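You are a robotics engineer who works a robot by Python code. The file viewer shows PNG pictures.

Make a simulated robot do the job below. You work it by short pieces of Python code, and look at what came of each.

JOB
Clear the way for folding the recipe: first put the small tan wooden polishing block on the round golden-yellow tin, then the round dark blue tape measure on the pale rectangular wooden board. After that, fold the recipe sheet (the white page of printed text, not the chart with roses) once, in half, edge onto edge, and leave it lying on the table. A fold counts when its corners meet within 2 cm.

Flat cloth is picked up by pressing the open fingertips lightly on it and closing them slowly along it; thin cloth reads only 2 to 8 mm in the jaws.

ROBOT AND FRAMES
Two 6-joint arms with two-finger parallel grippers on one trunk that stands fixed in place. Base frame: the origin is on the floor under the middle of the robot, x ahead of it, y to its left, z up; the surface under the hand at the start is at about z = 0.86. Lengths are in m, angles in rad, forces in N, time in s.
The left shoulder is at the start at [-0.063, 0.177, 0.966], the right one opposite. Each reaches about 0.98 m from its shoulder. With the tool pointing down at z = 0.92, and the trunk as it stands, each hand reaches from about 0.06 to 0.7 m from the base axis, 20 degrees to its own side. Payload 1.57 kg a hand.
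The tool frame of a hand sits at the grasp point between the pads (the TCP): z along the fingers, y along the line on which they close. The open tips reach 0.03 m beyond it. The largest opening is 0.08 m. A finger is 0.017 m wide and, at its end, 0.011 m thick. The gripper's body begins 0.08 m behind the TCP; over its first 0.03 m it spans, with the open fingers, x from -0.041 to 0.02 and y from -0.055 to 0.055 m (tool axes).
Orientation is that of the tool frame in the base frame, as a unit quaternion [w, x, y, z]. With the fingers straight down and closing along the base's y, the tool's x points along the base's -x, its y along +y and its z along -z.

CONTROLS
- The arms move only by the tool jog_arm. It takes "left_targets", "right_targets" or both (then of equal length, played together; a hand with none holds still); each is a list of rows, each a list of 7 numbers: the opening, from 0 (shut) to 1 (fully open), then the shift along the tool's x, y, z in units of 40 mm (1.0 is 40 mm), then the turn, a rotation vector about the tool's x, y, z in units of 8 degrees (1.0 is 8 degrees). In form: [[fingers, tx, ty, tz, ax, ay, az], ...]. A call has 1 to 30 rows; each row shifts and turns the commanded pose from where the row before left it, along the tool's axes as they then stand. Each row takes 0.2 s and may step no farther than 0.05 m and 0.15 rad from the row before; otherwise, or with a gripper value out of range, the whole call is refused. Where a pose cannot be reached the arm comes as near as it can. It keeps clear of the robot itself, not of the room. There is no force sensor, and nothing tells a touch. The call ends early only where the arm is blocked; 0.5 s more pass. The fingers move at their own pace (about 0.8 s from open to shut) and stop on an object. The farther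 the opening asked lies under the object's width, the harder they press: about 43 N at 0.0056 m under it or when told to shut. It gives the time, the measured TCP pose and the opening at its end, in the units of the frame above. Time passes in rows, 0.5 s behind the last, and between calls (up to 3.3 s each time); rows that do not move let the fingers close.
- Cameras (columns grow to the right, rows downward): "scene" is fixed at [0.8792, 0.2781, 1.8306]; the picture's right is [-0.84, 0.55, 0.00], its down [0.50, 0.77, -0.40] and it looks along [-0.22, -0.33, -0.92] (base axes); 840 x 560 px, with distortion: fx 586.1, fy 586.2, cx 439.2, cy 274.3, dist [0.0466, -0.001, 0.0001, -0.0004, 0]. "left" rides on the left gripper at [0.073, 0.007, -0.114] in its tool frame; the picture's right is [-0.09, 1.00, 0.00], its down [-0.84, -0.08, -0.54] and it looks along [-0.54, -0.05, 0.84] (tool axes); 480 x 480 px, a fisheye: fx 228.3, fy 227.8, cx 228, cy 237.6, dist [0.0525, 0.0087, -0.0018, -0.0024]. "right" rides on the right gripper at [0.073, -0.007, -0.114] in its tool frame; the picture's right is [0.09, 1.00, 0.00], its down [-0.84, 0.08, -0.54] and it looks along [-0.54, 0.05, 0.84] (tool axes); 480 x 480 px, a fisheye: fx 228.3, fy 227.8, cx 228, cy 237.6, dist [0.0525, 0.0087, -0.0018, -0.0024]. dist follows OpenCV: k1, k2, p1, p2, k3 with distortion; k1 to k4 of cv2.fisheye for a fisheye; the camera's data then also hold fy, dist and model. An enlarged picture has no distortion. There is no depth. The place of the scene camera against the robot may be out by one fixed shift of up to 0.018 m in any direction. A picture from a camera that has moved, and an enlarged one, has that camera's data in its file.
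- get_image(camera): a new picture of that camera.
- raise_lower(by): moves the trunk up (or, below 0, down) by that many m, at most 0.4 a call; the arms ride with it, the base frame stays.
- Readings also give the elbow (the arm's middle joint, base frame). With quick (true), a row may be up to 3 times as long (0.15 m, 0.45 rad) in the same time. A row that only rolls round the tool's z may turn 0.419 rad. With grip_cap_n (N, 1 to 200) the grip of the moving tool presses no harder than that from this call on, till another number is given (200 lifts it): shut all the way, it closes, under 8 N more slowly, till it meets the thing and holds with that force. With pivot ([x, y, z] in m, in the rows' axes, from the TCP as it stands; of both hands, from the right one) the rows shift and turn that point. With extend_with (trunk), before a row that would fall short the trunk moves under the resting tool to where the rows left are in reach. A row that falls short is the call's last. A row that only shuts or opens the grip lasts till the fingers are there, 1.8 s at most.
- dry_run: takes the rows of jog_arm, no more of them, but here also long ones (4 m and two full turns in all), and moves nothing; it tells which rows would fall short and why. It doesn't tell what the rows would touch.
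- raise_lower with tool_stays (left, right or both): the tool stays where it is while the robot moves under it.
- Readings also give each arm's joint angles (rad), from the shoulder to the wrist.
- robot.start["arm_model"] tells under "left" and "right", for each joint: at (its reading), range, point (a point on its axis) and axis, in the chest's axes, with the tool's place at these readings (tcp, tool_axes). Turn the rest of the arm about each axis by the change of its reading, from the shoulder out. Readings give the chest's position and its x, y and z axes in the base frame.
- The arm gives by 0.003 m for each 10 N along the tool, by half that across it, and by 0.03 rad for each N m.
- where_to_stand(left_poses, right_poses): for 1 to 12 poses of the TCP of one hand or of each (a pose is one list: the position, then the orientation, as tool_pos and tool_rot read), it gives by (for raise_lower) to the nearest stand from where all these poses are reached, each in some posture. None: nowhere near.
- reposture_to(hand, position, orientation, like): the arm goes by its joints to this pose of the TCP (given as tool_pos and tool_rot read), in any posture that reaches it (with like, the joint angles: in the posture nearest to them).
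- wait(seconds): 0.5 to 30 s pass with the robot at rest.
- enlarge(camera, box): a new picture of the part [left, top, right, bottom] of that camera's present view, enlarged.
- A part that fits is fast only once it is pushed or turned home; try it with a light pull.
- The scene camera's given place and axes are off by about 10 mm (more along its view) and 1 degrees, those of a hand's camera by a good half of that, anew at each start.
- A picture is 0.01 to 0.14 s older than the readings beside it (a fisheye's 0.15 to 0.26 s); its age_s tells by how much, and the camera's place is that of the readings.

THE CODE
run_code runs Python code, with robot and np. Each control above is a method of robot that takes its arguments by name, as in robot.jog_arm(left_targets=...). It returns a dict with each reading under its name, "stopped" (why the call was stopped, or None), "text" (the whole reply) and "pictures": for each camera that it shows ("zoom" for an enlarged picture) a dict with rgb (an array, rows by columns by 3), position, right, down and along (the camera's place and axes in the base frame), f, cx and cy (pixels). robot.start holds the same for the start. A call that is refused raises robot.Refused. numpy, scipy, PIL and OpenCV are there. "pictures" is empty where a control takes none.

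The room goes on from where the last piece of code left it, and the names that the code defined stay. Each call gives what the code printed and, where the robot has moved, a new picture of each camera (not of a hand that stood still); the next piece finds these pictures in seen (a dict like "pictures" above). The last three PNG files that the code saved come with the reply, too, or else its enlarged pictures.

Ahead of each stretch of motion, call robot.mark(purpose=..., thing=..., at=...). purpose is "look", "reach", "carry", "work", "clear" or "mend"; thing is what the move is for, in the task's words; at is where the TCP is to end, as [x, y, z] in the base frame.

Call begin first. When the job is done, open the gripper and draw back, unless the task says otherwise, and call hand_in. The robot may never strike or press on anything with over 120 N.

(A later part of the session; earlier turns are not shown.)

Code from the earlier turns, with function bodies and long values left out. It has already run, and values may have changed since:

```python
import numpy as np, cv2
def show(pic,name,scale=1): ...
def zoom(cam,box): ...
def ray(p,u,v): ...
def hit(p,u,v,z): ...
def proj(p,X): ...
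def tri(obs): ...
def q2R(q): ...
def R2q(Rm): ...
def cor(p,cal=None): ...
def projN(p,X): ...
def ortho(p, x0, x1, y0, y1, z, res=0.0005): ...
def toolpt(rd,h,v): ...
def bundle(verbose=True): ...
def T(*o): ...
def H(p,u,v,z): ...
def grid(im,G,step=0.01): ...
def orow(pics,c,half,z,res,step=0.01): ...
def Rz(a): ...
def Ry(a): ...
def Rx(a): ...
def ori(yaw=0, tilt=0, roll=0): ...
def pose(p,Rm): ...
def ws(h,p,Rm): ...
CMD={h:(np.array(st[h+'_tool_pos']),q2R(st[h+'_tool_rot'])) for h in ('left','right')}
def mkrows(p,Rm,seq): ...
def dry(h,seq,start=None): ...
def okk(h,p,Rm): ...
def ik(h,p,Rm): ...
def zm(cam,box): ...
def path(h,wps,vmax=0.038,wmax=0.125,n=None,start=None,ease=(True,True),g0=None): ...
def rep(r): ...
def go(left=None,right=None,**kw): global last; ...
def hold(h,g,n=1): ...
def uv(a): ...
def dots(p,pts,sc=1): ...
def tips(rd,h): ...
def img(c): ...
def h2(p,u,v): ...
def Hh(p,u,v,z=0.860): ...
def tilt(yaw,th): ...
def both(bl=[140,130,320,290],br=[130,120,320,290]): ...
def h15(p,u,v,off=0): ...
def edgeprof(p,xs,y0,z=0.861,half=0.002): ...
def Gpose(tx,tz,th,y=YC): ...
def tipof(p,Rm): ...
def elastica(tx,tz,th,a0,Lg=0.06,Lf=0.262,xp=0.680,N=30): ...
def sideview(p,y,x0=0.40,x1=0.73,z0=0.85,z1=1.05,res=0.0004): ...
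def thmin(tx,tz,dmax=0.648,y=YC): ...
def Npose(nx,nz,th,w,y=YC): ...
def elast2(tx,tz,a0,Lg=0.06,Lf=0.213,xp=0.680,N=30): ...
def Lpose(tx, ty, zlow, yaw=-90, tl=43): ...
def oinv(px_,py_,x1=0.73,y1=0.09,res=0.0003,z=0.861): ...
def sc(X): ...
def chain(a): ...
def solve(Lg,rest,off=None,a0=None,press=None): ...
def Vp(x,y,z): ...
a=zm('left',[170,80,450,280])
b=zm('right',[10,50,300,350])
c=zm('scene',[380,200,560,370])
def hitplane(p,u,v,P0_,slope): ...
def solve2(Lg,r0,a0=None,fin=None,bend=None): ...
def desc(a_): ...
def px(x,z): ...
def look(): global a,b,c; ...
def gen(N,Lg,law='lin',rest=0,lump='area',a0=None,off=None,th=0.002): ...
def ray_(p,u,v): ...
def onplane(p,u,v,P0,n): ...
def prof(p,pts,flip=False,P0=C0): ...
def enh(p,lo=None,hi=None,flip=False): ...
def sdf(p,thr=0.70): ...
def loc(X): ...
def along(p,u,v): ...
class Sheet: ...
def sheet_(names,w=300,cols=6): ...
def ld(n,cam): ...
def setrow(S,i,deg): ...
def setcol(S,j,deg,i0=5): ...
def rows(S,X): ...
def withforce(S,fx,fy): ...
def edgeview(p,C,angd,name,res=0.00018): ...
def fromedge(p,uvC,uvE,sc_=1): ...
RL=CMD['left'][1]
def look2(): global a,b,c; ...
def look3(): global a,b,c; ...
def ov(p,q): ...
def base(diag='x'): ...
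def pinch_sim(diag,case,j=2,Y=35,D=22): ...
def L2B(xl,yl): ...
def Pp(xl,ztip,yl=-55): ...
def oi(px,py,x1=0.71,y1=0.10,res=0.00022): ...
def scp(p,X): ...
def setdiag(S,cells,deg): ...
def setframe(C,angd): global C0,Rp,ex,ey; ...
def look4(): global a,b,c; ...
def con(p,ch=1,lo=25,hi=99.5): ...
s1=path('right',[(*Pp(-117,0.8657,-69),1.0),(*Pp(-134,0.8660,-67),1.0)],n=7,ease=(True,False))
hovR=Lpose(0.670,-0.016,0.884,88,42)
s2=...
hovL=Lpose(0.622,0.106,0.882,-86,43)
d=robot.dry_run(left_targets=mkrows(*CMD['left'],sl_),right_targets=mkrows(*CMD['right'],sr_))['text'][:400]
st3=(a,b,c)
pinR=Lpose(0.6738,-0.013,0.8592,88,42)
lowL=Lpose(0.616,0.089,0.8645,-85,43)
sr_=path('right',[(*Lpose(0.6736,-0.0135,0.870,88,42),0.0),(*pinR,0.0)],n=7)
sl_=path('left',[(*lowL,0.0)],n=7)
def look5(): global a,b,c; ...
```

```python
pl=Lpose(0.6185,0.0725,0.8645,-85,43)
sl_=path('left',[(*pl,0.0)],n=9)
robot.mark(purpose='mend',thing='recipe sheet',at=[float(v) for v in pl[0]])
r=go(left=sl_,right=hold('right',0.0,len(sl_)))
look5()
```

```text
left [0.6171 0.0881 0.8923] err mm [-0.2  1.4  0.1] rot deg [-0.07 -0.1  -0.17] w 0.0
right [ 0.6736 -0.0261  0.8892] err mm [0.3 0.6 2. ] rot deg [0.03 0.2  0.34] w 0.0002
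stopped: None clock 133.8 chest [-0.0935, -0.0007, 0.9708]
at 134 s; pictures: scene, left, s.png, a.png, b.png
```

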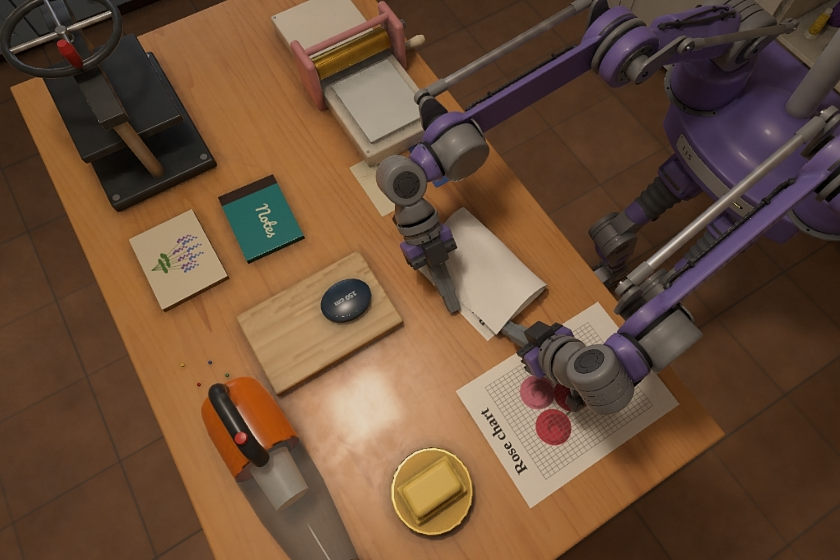

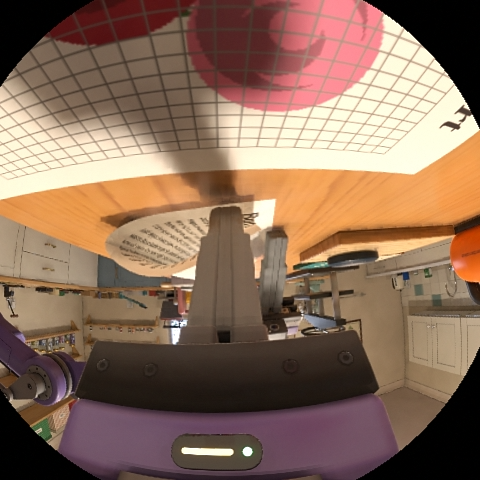

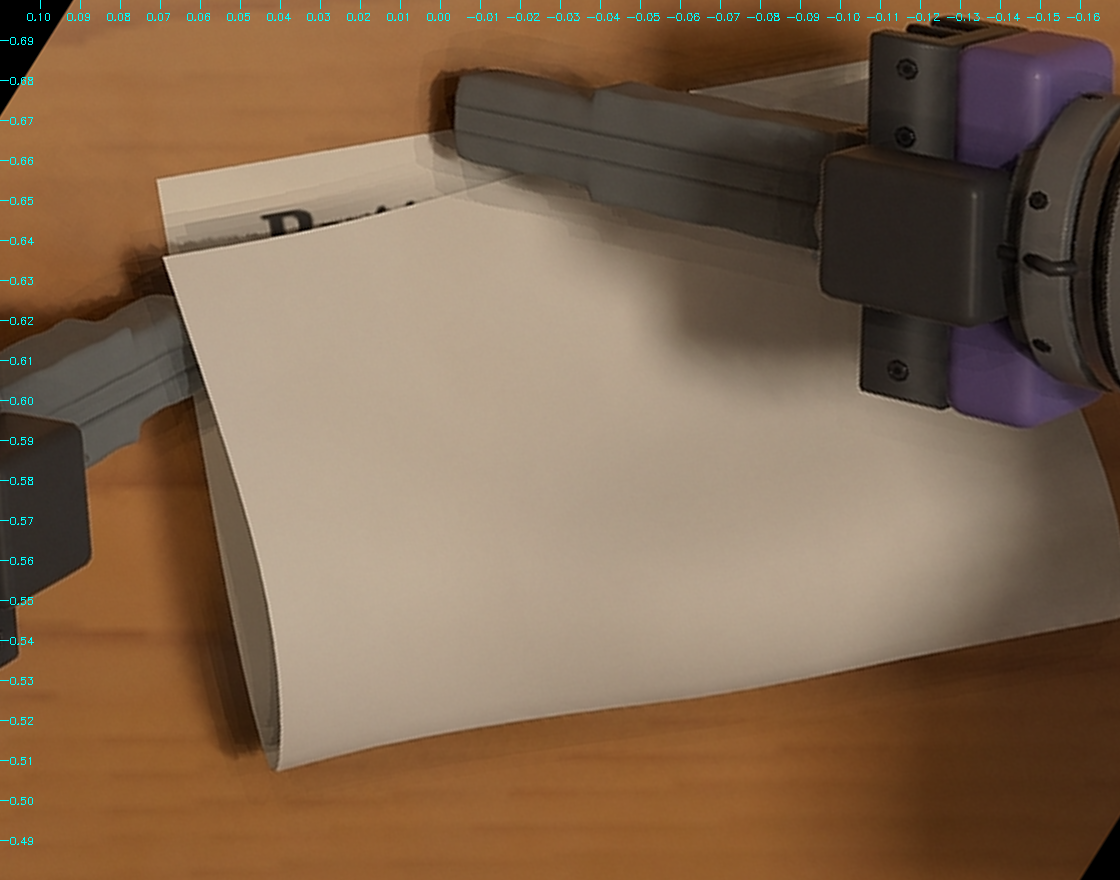

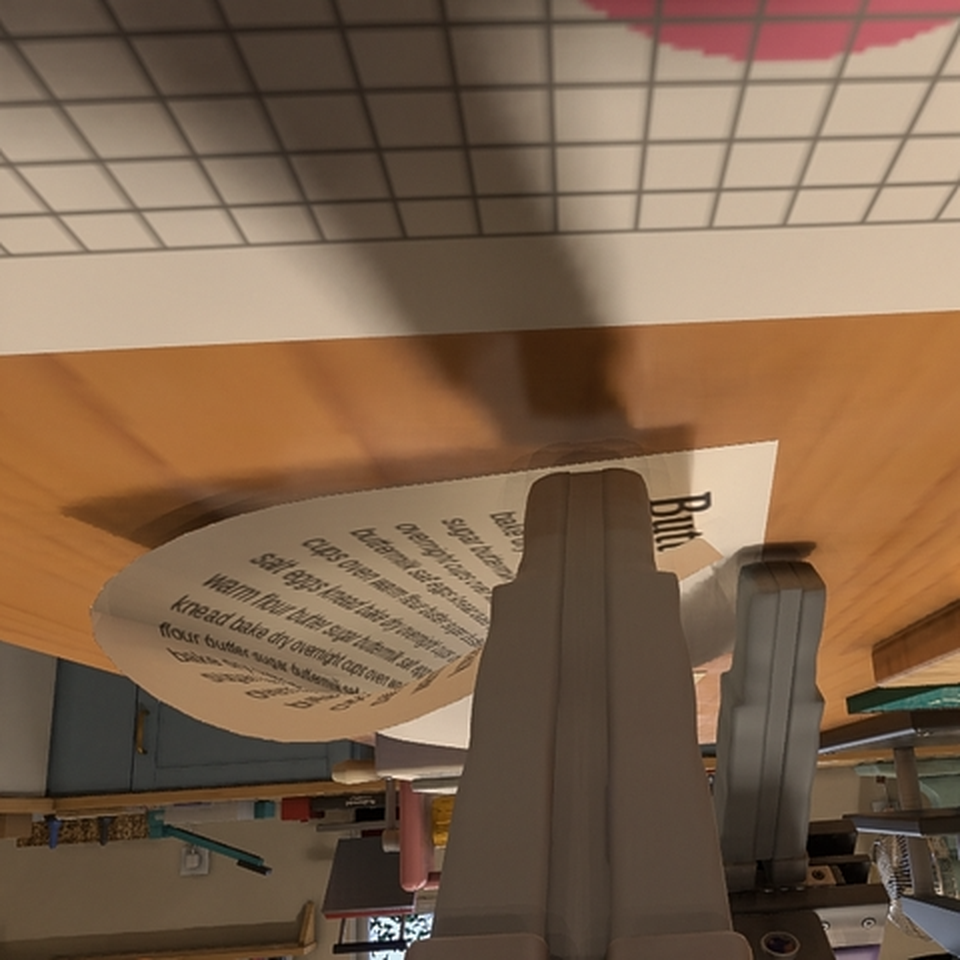

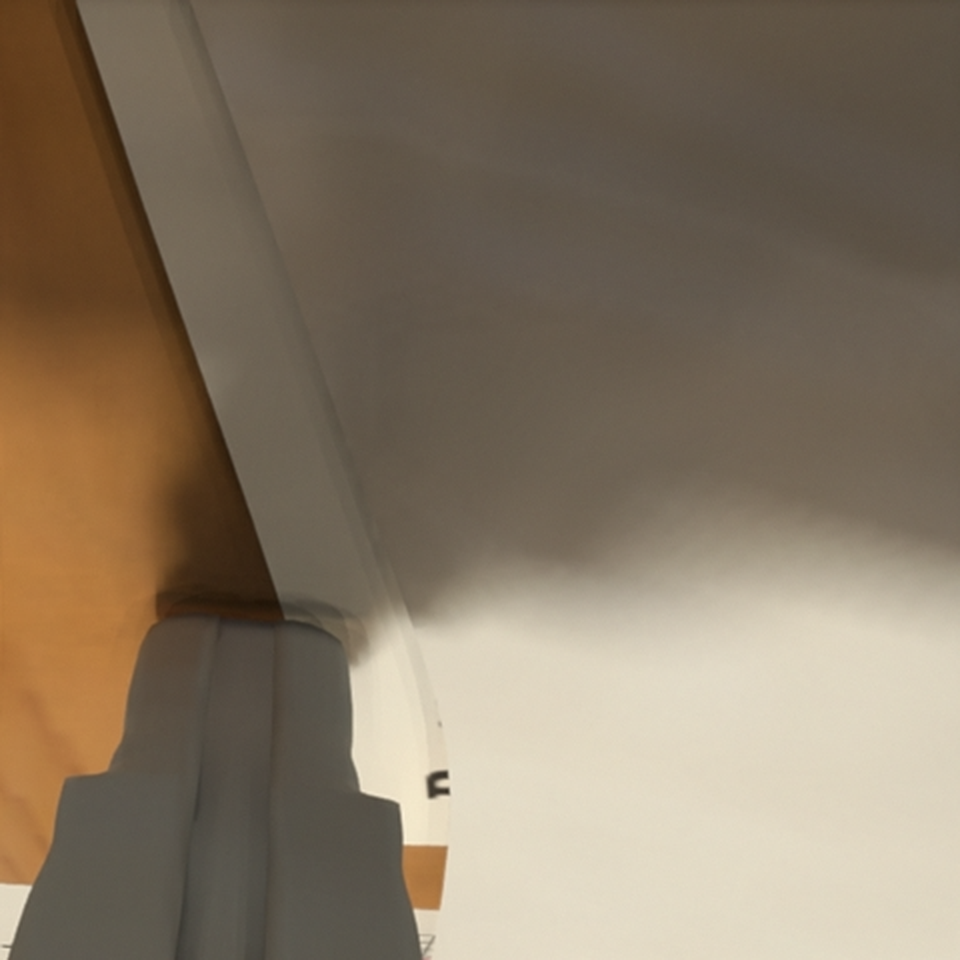

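```python
st4=(a,b,c)
pl=Lpose(0.6255,0.0635,0.8645,-85,43)
sl_=path('left',[(*pl,0.0)],n=8)
robot.mark(purpose='mend',thing='recipe sheet',at=[float(v) for v in pl[0]])
r=go(left=sl_,right=hold('right',0.0,len(sl_)))
def look5():
    global a,b,c
    a=zm('left',[85,130,315,300]);b=zm('right',[130,0,360,270]);c=zm('scene',[390,195,580,365])
    show(grid(*ortho(c,0.48,0.70,-0.19,0.11,0.861,0.00025)),'s.png');show(a,'a.png',2);show(b,'b.png',2)
look5()
```

```text
left [0.6249 0.0781 0.8925] err mm [0.6 0.4 0.3] rot deg [-0.1  -0.23 -0.03] w 0.0
right [ 0.6736 -0.0261  0.8892] err mm [0.3 0.6 2. ] rot deg [0.03 0.26 0.19] w 0.0002
stopped: None clock 135.6 chest [-0.0935, -0.0007, 0.9708]
at 136 s; pictures: scene, left, s.png, a.png, b.png
```

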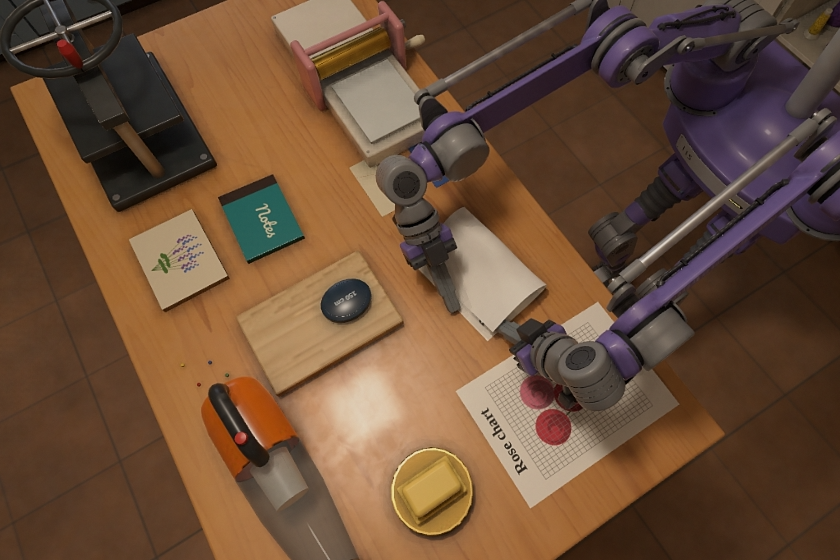

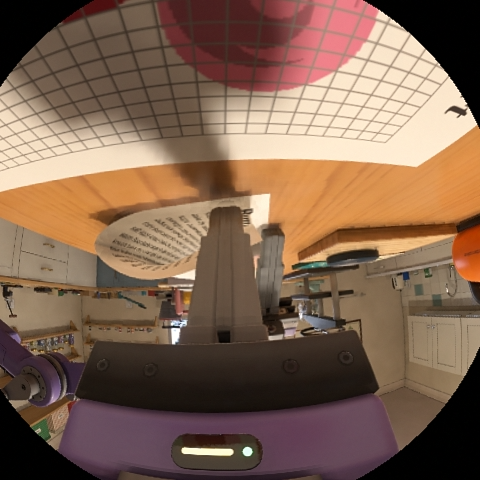

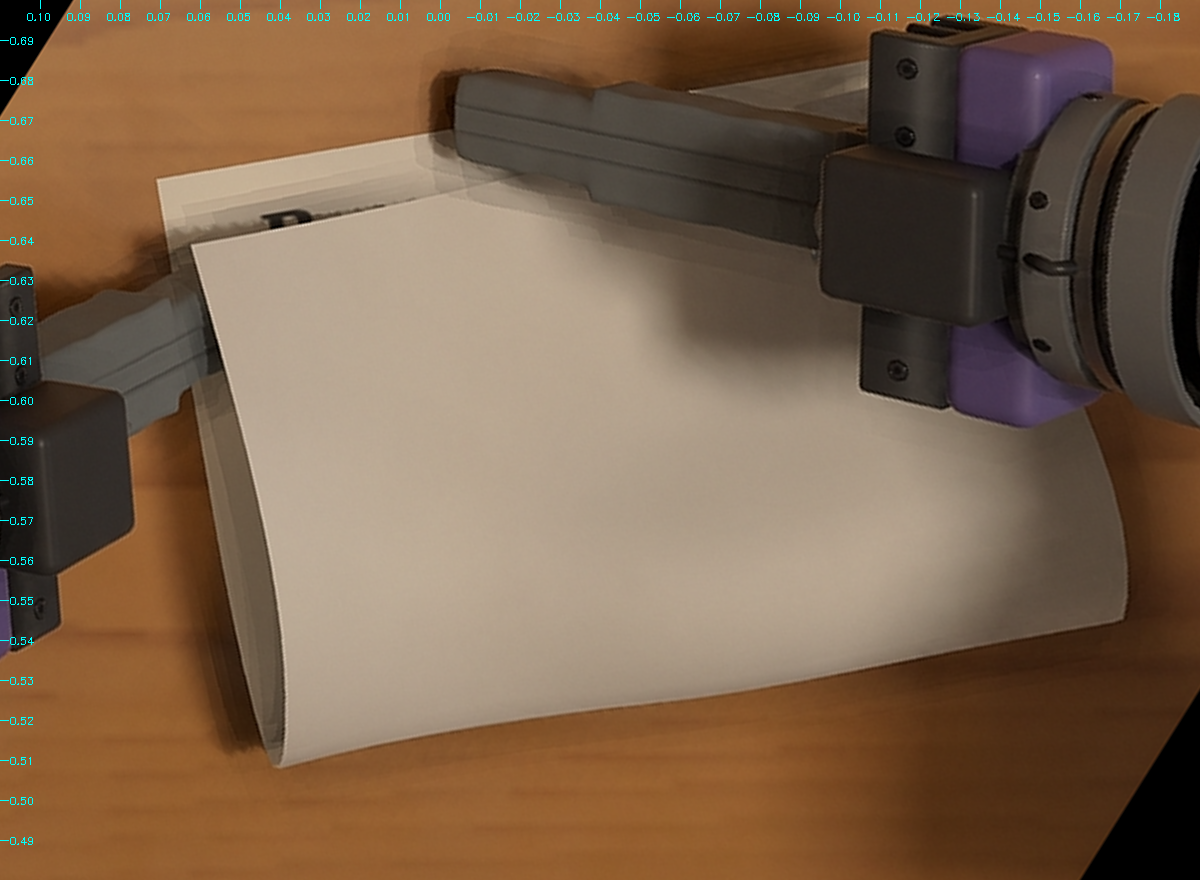

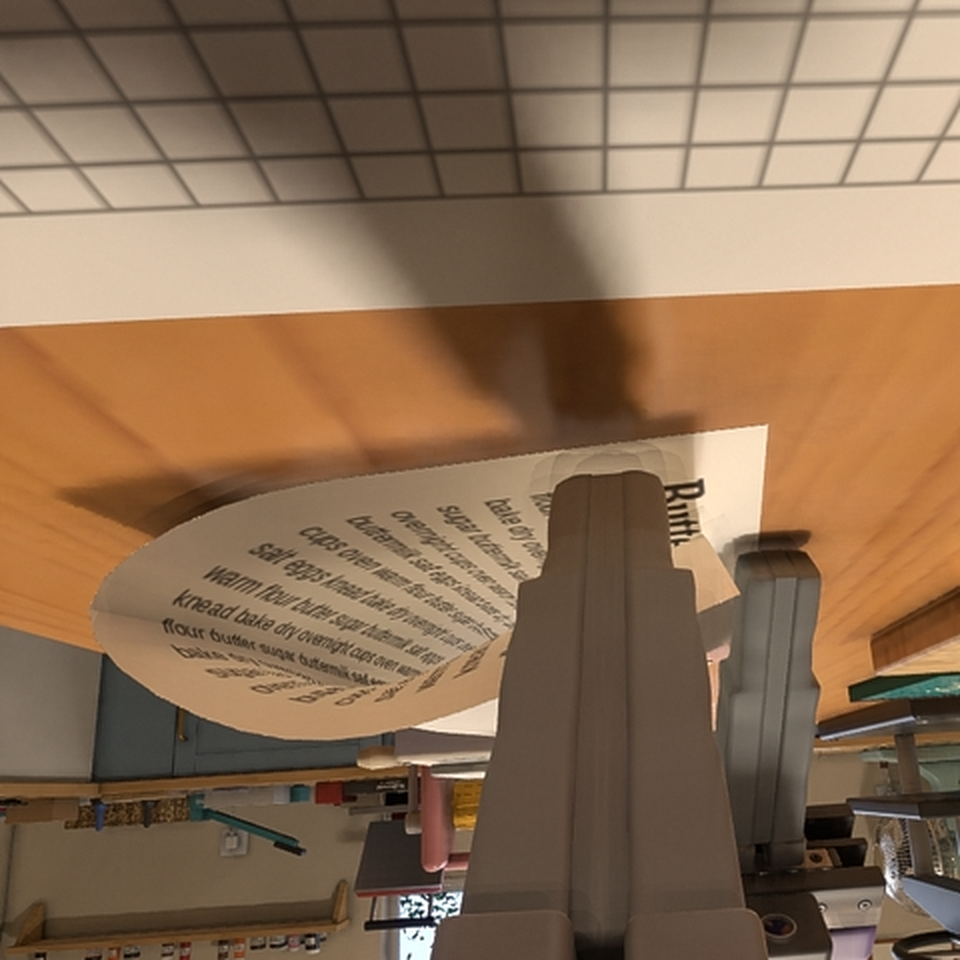

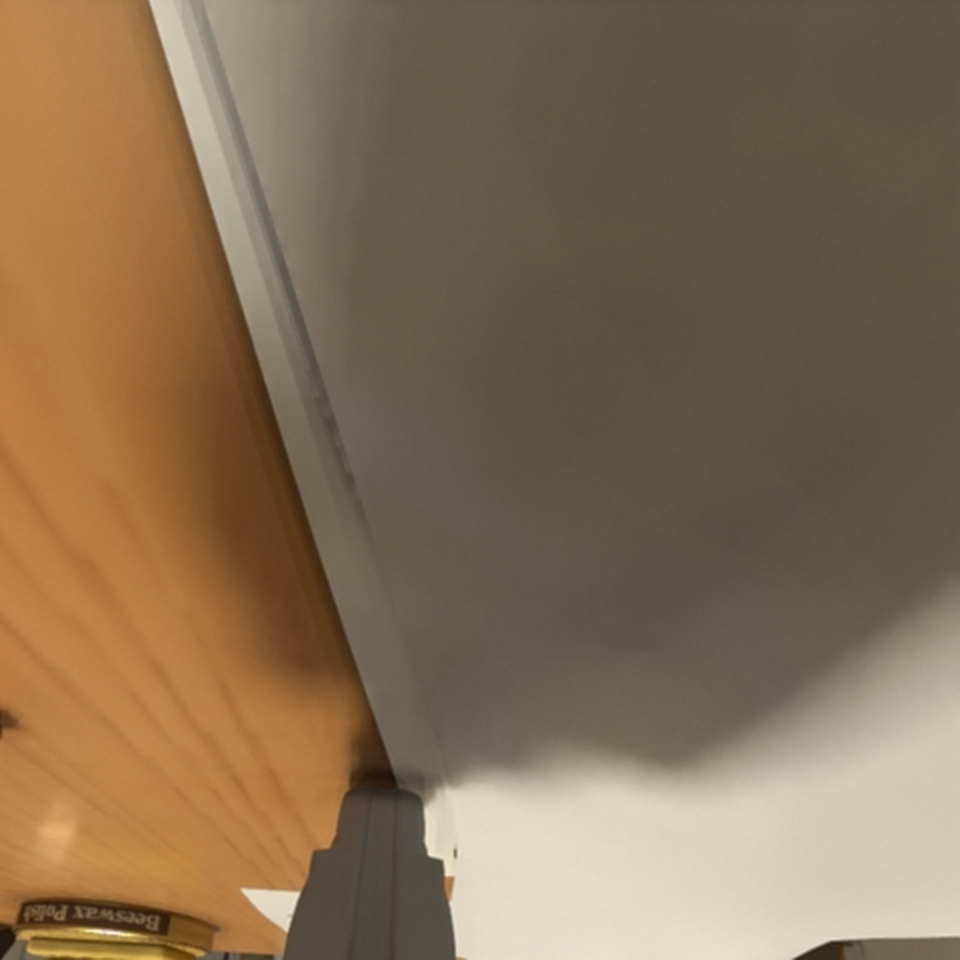

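```python
st5=(a,b,c)
rf_=img('right');show(rf_,'a.png',2)
o=[ortho(q[2],0.48,0.70,-0.19,0.11,0.861,0.00025)[0] for q in (st3,st5)]
g=lambda z:cv2.cvtColor(z,cv2.COLOR_RGB2GRAY)
show(np.dstack([g(o[0]),g(o[1]),g(o[1])]),'s.png')
Bs=np.array([0.70-245*.00025,0.11-191*.00025,0.861])
print(T(scp(c,Bs),h2(a,739,594)))
zz=zm('right',[120,0,200,60]);show(zz,'b.png',1.5)
```

```text
(array([0.6473, 0.0696, 0.8928]), [0.0005, 0.0005])
at 136 s; pictures: a.png, s.png, b.png
```

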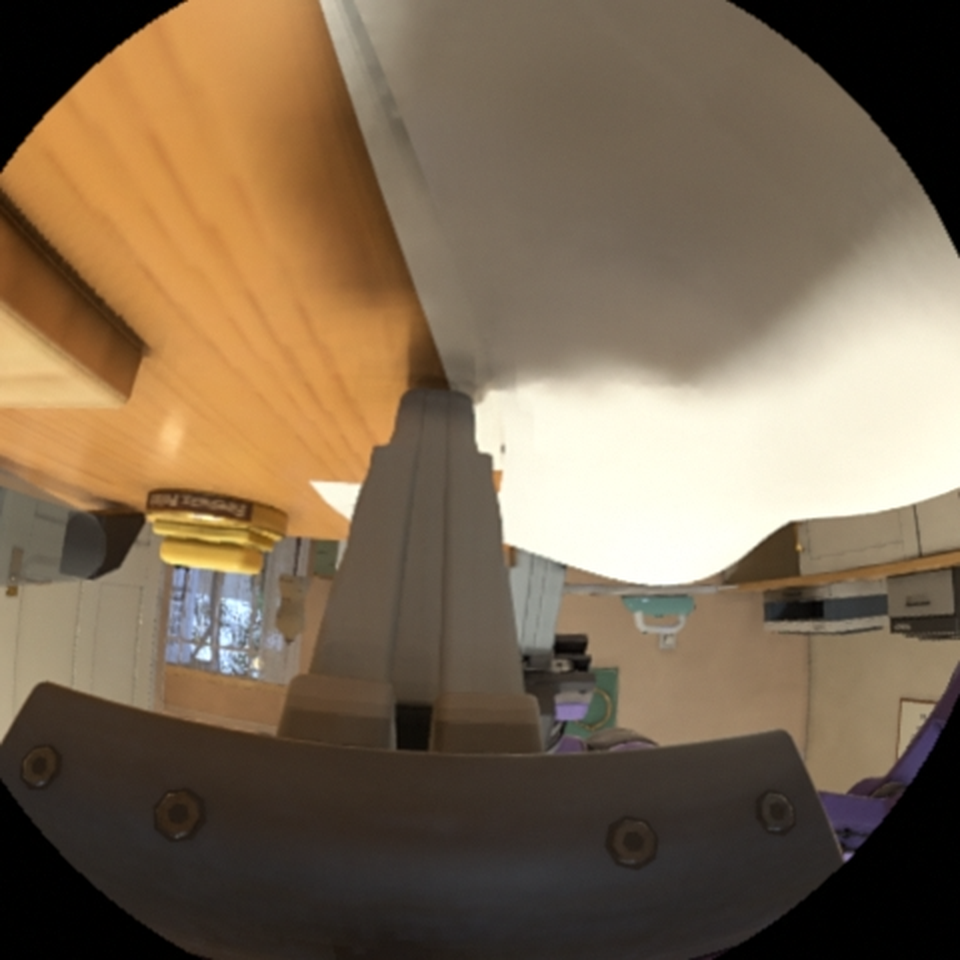

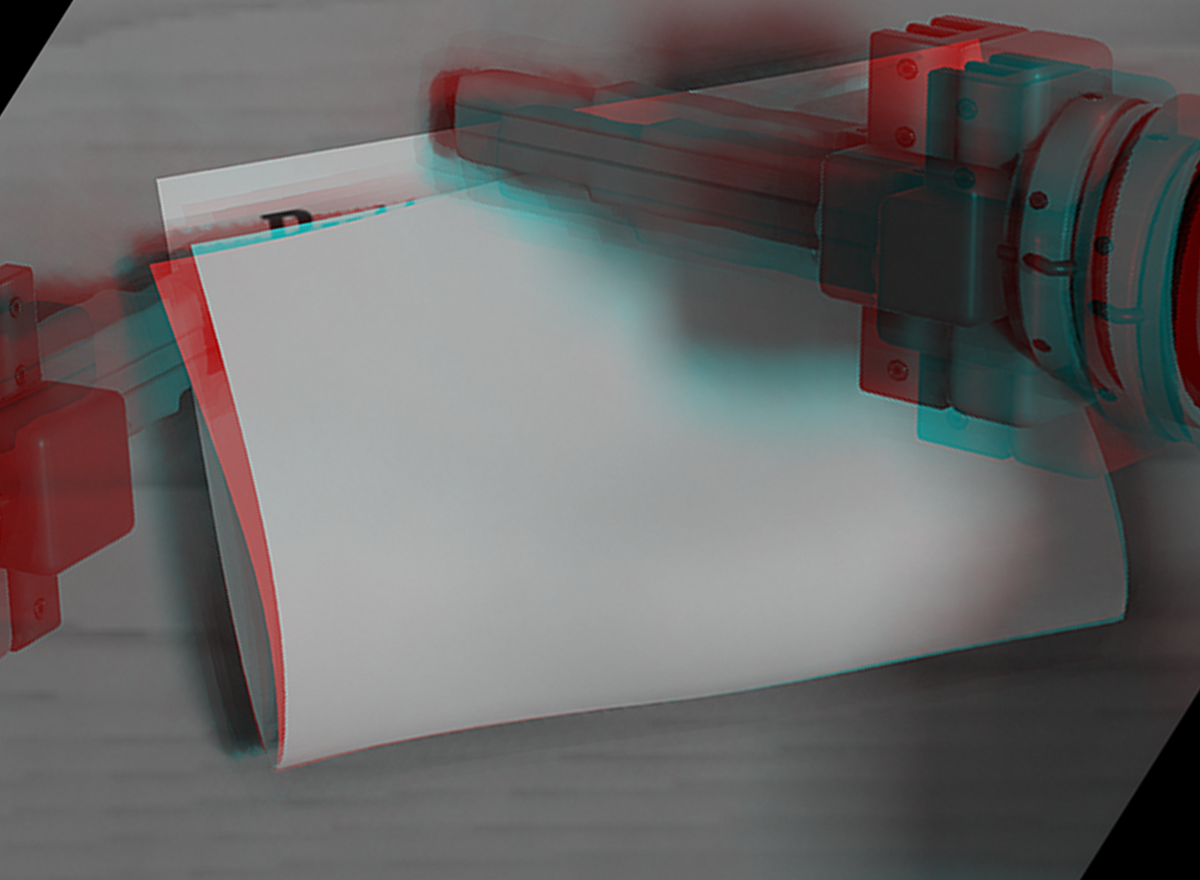

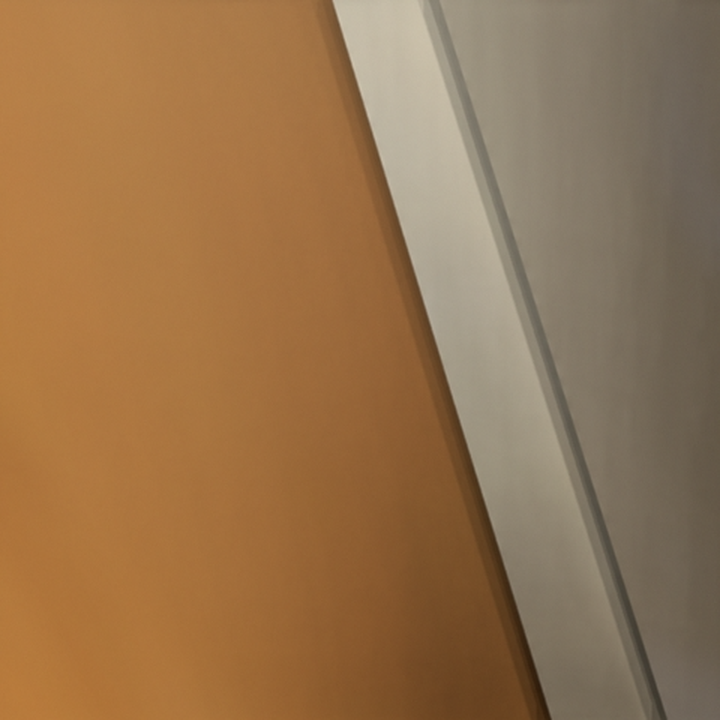

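```python
pl=Lpose(0.6255,0.0590,0.8588,-85,43)
sl_=path('left',[(*Lpose(0.6255,0.0598,0.8625,-85,43),0.0),(*pl,0.0)],n=4)
pr_=Lpose(0.6595,-0.004,0.8637,88,42)
sr_=hold('right',0.0,4)+path('right',[(*Lpose(0.6730,-0.011,0.8640,88,42),0.0),(*Lpose(0.6675,-0.004,0.8640,88,42),0.0),(*pr_,0.0)],n=9)
robot.mark(purpose='mend',thing='recipe sheet',at=[float(v) for v in pr_[0]])
r=go(left=sl_,right=sr_)
look5()
```

```text
left [0.624  0.0741 0.8899] err mm [-0.3  0.9  3.4] rot deg [-0.17 -0.27 -0.37] w 0.0
right [ 0.6594 -0.0165  0.893 ] err mm [0.4 1.2 1.3] rot deg [-0.05  0.19  0.16] w 0.0002
stopped: None clock 138.4 chest [-0.0935, -0.0008, 0.9708]
at 138 s; pictures: scene, right, left, s.png, a.png, b.png
```

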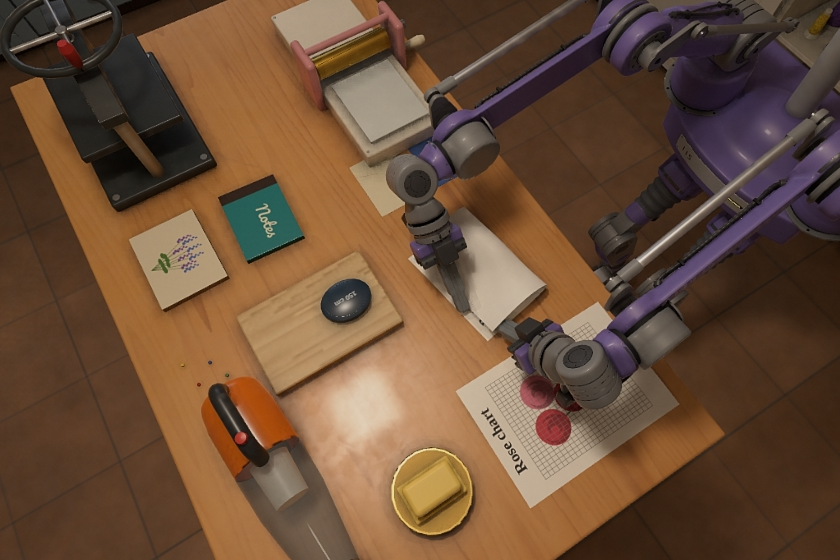

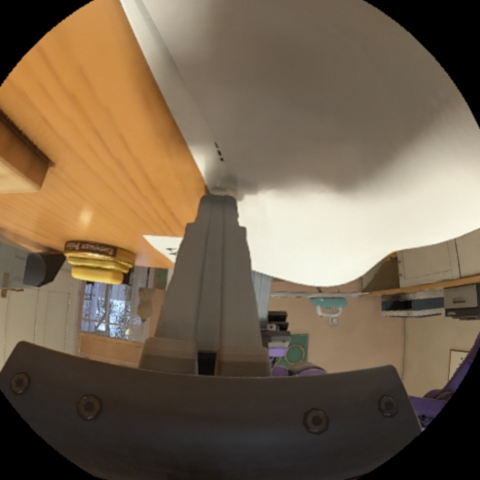

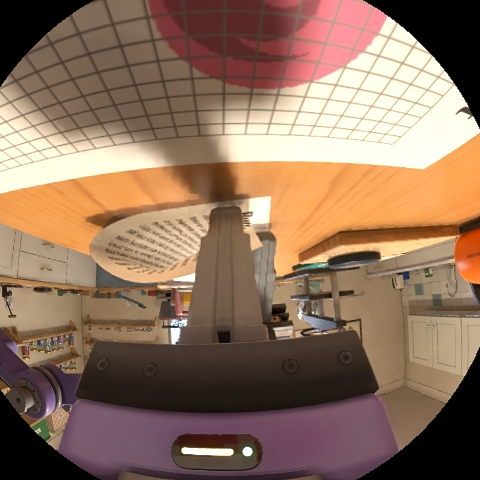

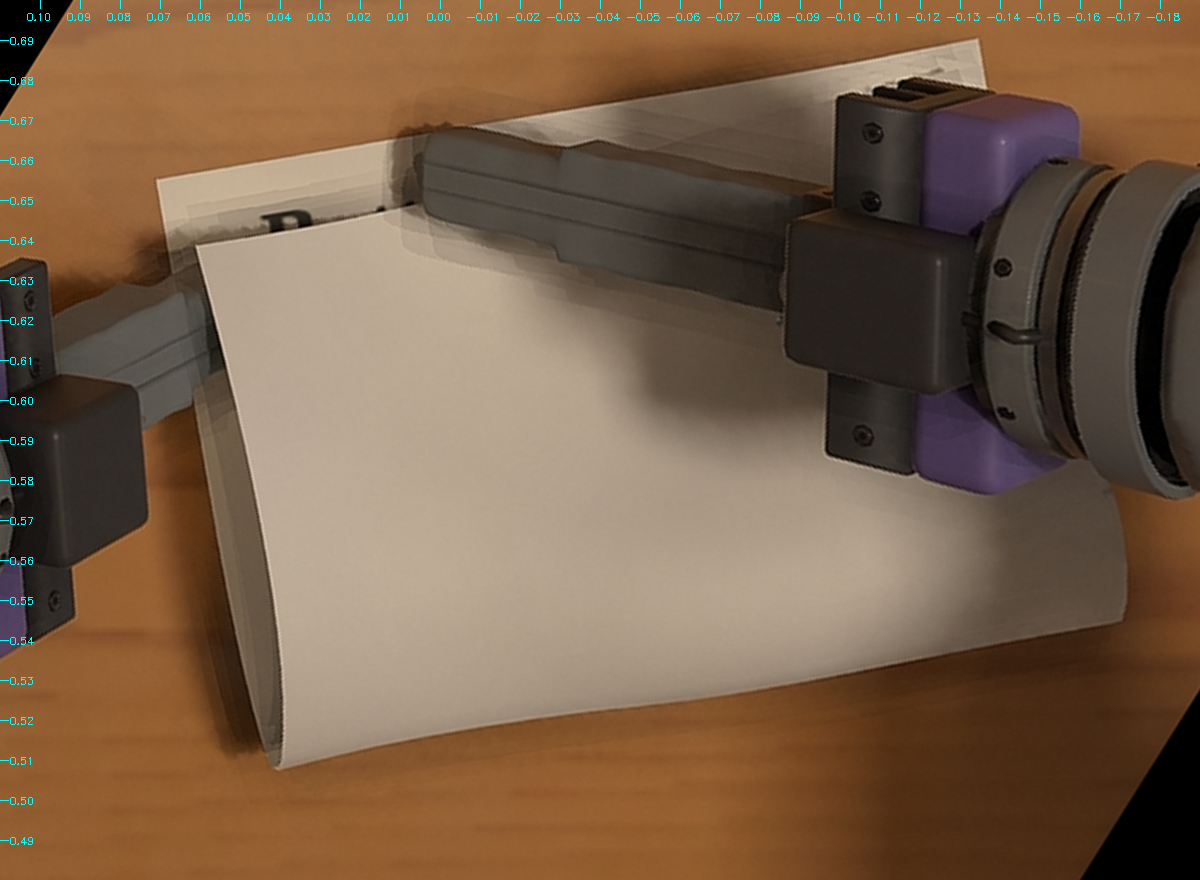

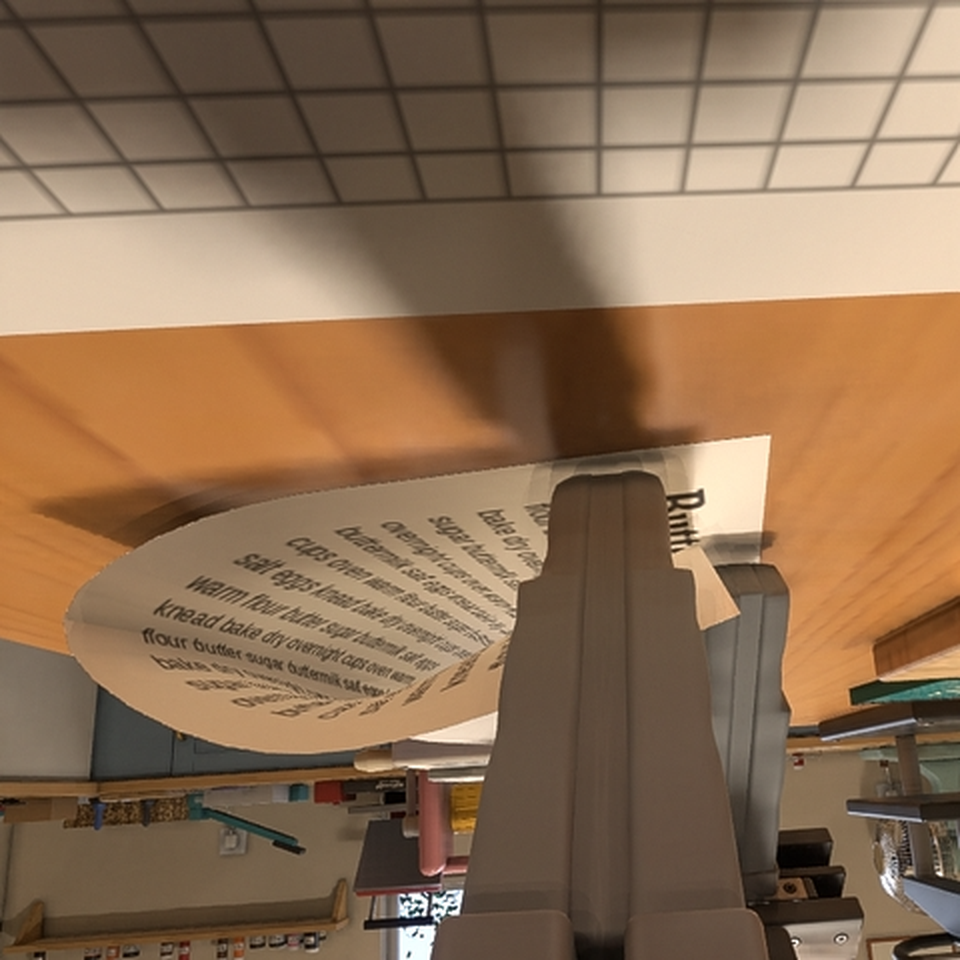

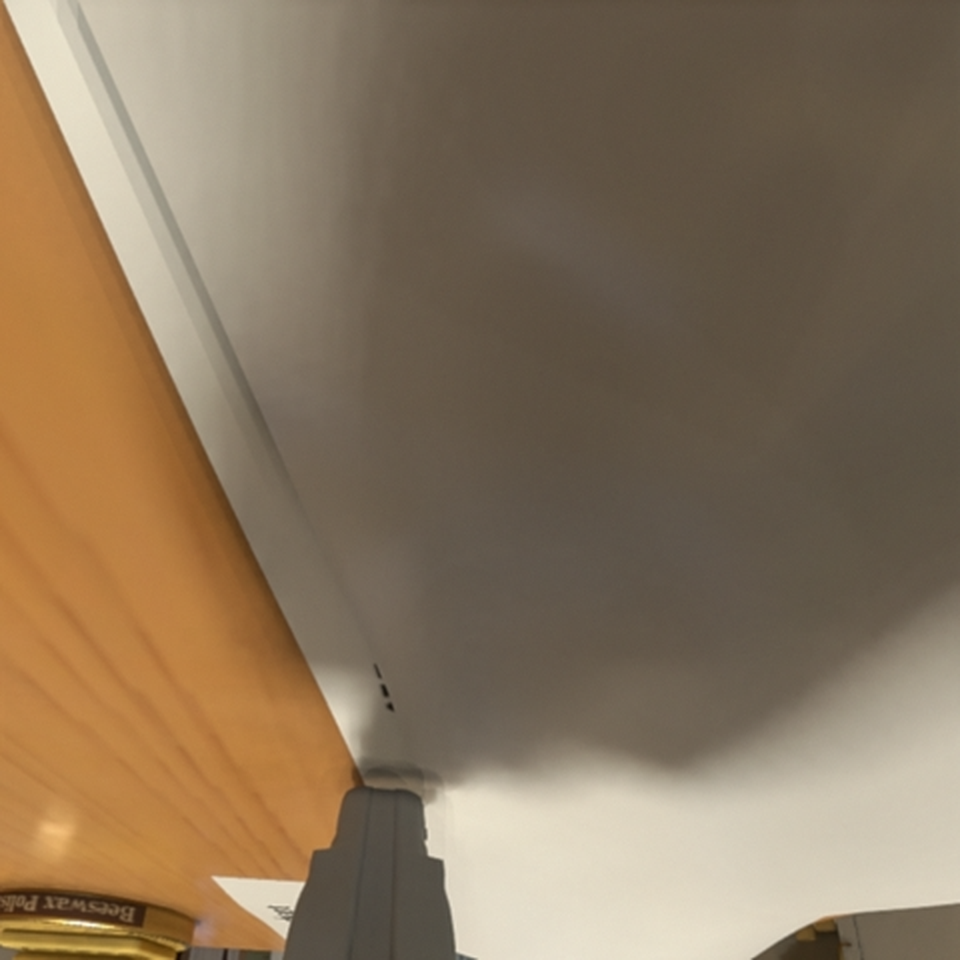

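```python
st6=(a,b,c)
pr_=Lpose(0.6745,-0.013,0.8632,88,42)
sr_=path('right',[(*Lpose(0.6610,-0.0095,0.8636,88,42),0.0),(*Lpose(0.667,-0.012,0.8634,88,42),0.0),(*pr_,0.0)],n=11)
robot.mark(purpose='mend',thing='recipe sheet',at=[float(v) for v in pr_[0]])
r=go(left=hold('left',0.0,len(sr_)),right=sr_)
look5()
```

```text
left [0.624  0.074  0.8899] err mm [-0.3  0.8  3.4] rot deg [-0.17 -0.27 -0.37] w 0.0
right [ 0.6747 -0.0252  0.8926] err mm [0.7 1.5 1.4] rot deg [-0.05  0.19  0.16] w 0.0002
stopped: None clock 140.8 chest [-0.0935, -0.0008, 0.9708]
at 141 s; pictures: scene, right, s.png, a.png, b.png
```

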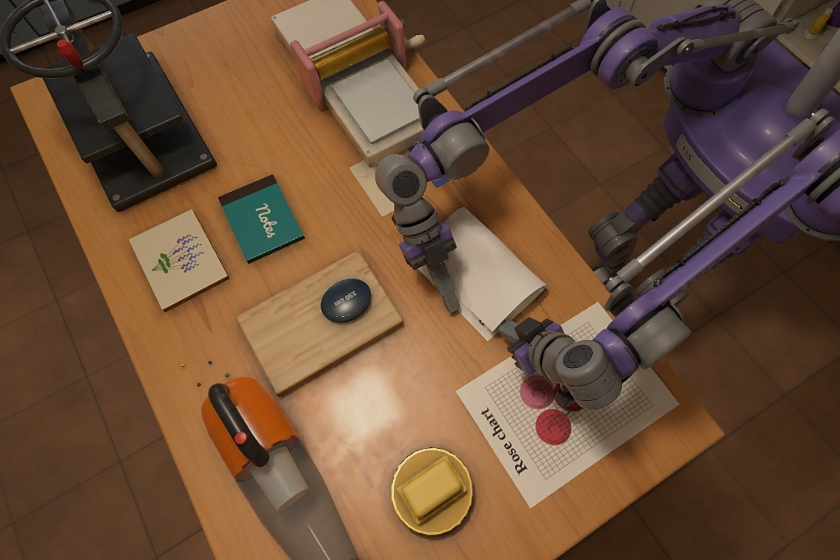

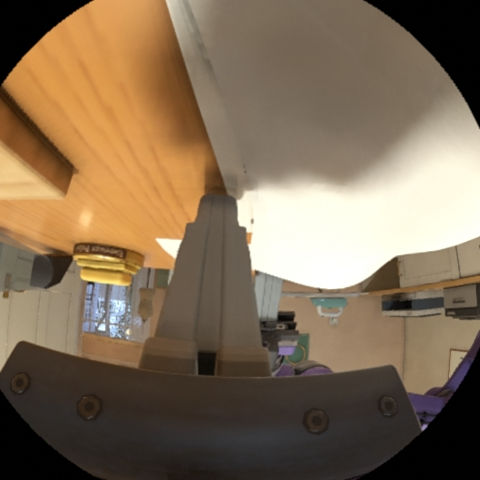

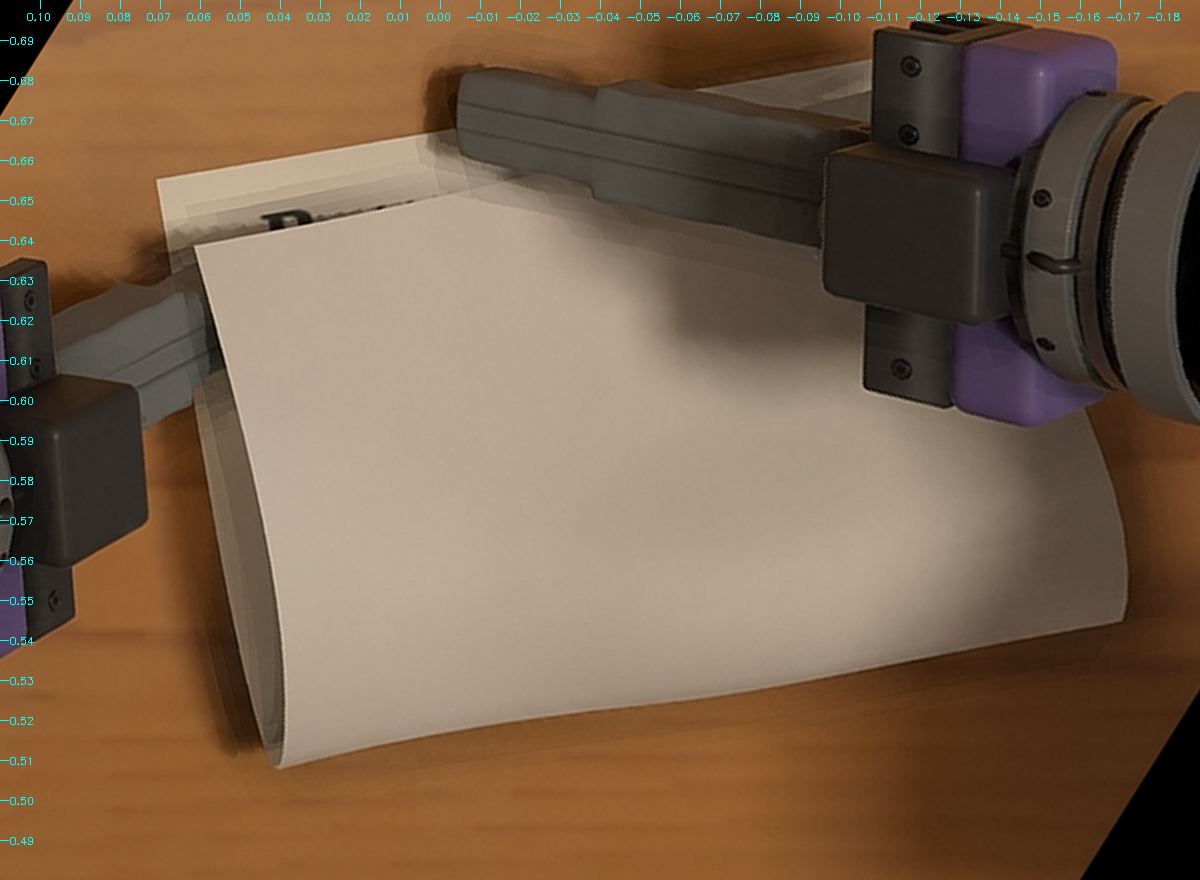

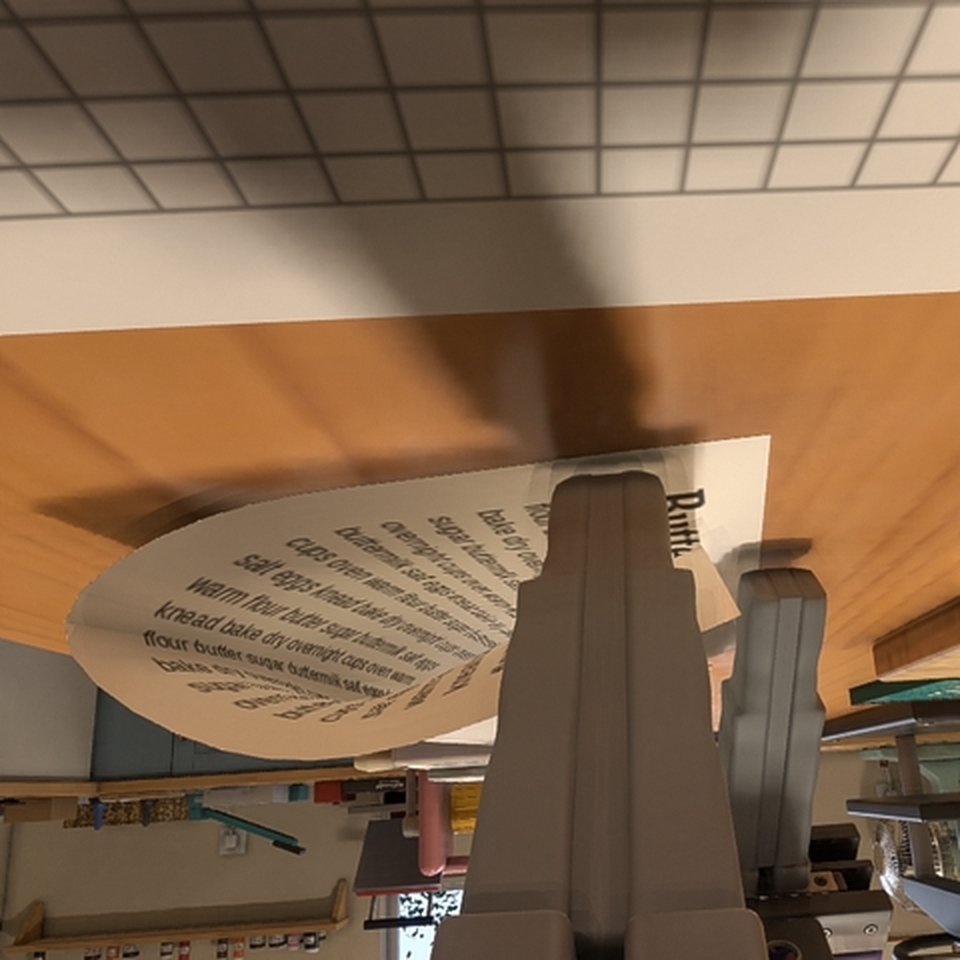

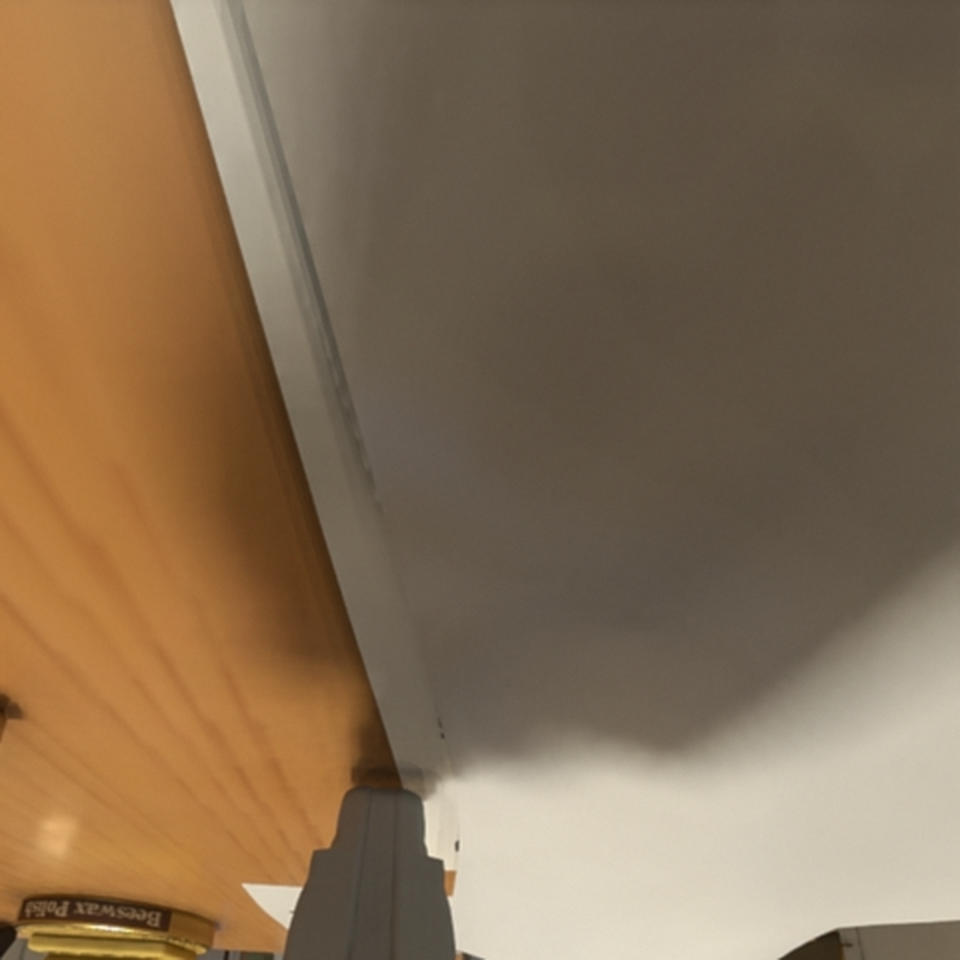

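```python
st7=(a,b,c)
pinR=Lpose(0.6750,-0.013,0.8594,88,42)
sr_=path('right',[(*pinR,0.0)],n=3)
pl=Lpose(0.539,0.014,0.884,-83,43)
sl_=hold('left',0.0,2)+path('left',[(*Lpose(0.6245,0.066,0.8645,-85,43),0.0),(*Lpose(0.620,0.096,0.870,-85,43),0.0),(*Lpose(0.590,0.097,0.914,-84,43),0.0),(*Lpose(0.548,0.052,0.926,-83,43),0.0),(*Lpose(0.536,0.017,0.910,-83,43),0.0)],n=14,ease=(True,False))
sl_+=path('left',[(*pl,0.0)],start=sl_[-1][:2],g0=0.0,n=7,ease=(False,True))
robot.mark(purpose='mend',thing='recipe sheet',at=[float(v) for v in pl[0]])
r=go(left=sl_,right=sr_)
def look5():
    global a,b,c
    a=zm('left',[170,70,450,280]);b=zm('right',[130,0,360,270]);c=zm('scene',[390,195,580,365])
    show(grid(*ortho(c,0.48,0.70,-0.19,0.11,0.861,0.00025)),'s.png');show(a,'a.png',2);show(b,'b.png',2)
look5()
```

```text
left [0.5369 0.0284 0.913 ] err mm [-0.4  0.3  1.3] rot deg [-0.23 -0.2   0.05] w 0.0
right [ 0.6758 -0.0257  0.8908] err mm [1.3 1.  3.4] rot deg [0.1  0.33 0.22] w 0.0002
stopped: None clock 145.7 chest [-0.0935, -0.0007, 0.9708]
at 146 s; pictures: scene, right, left, s.png, a.png, b.png
```

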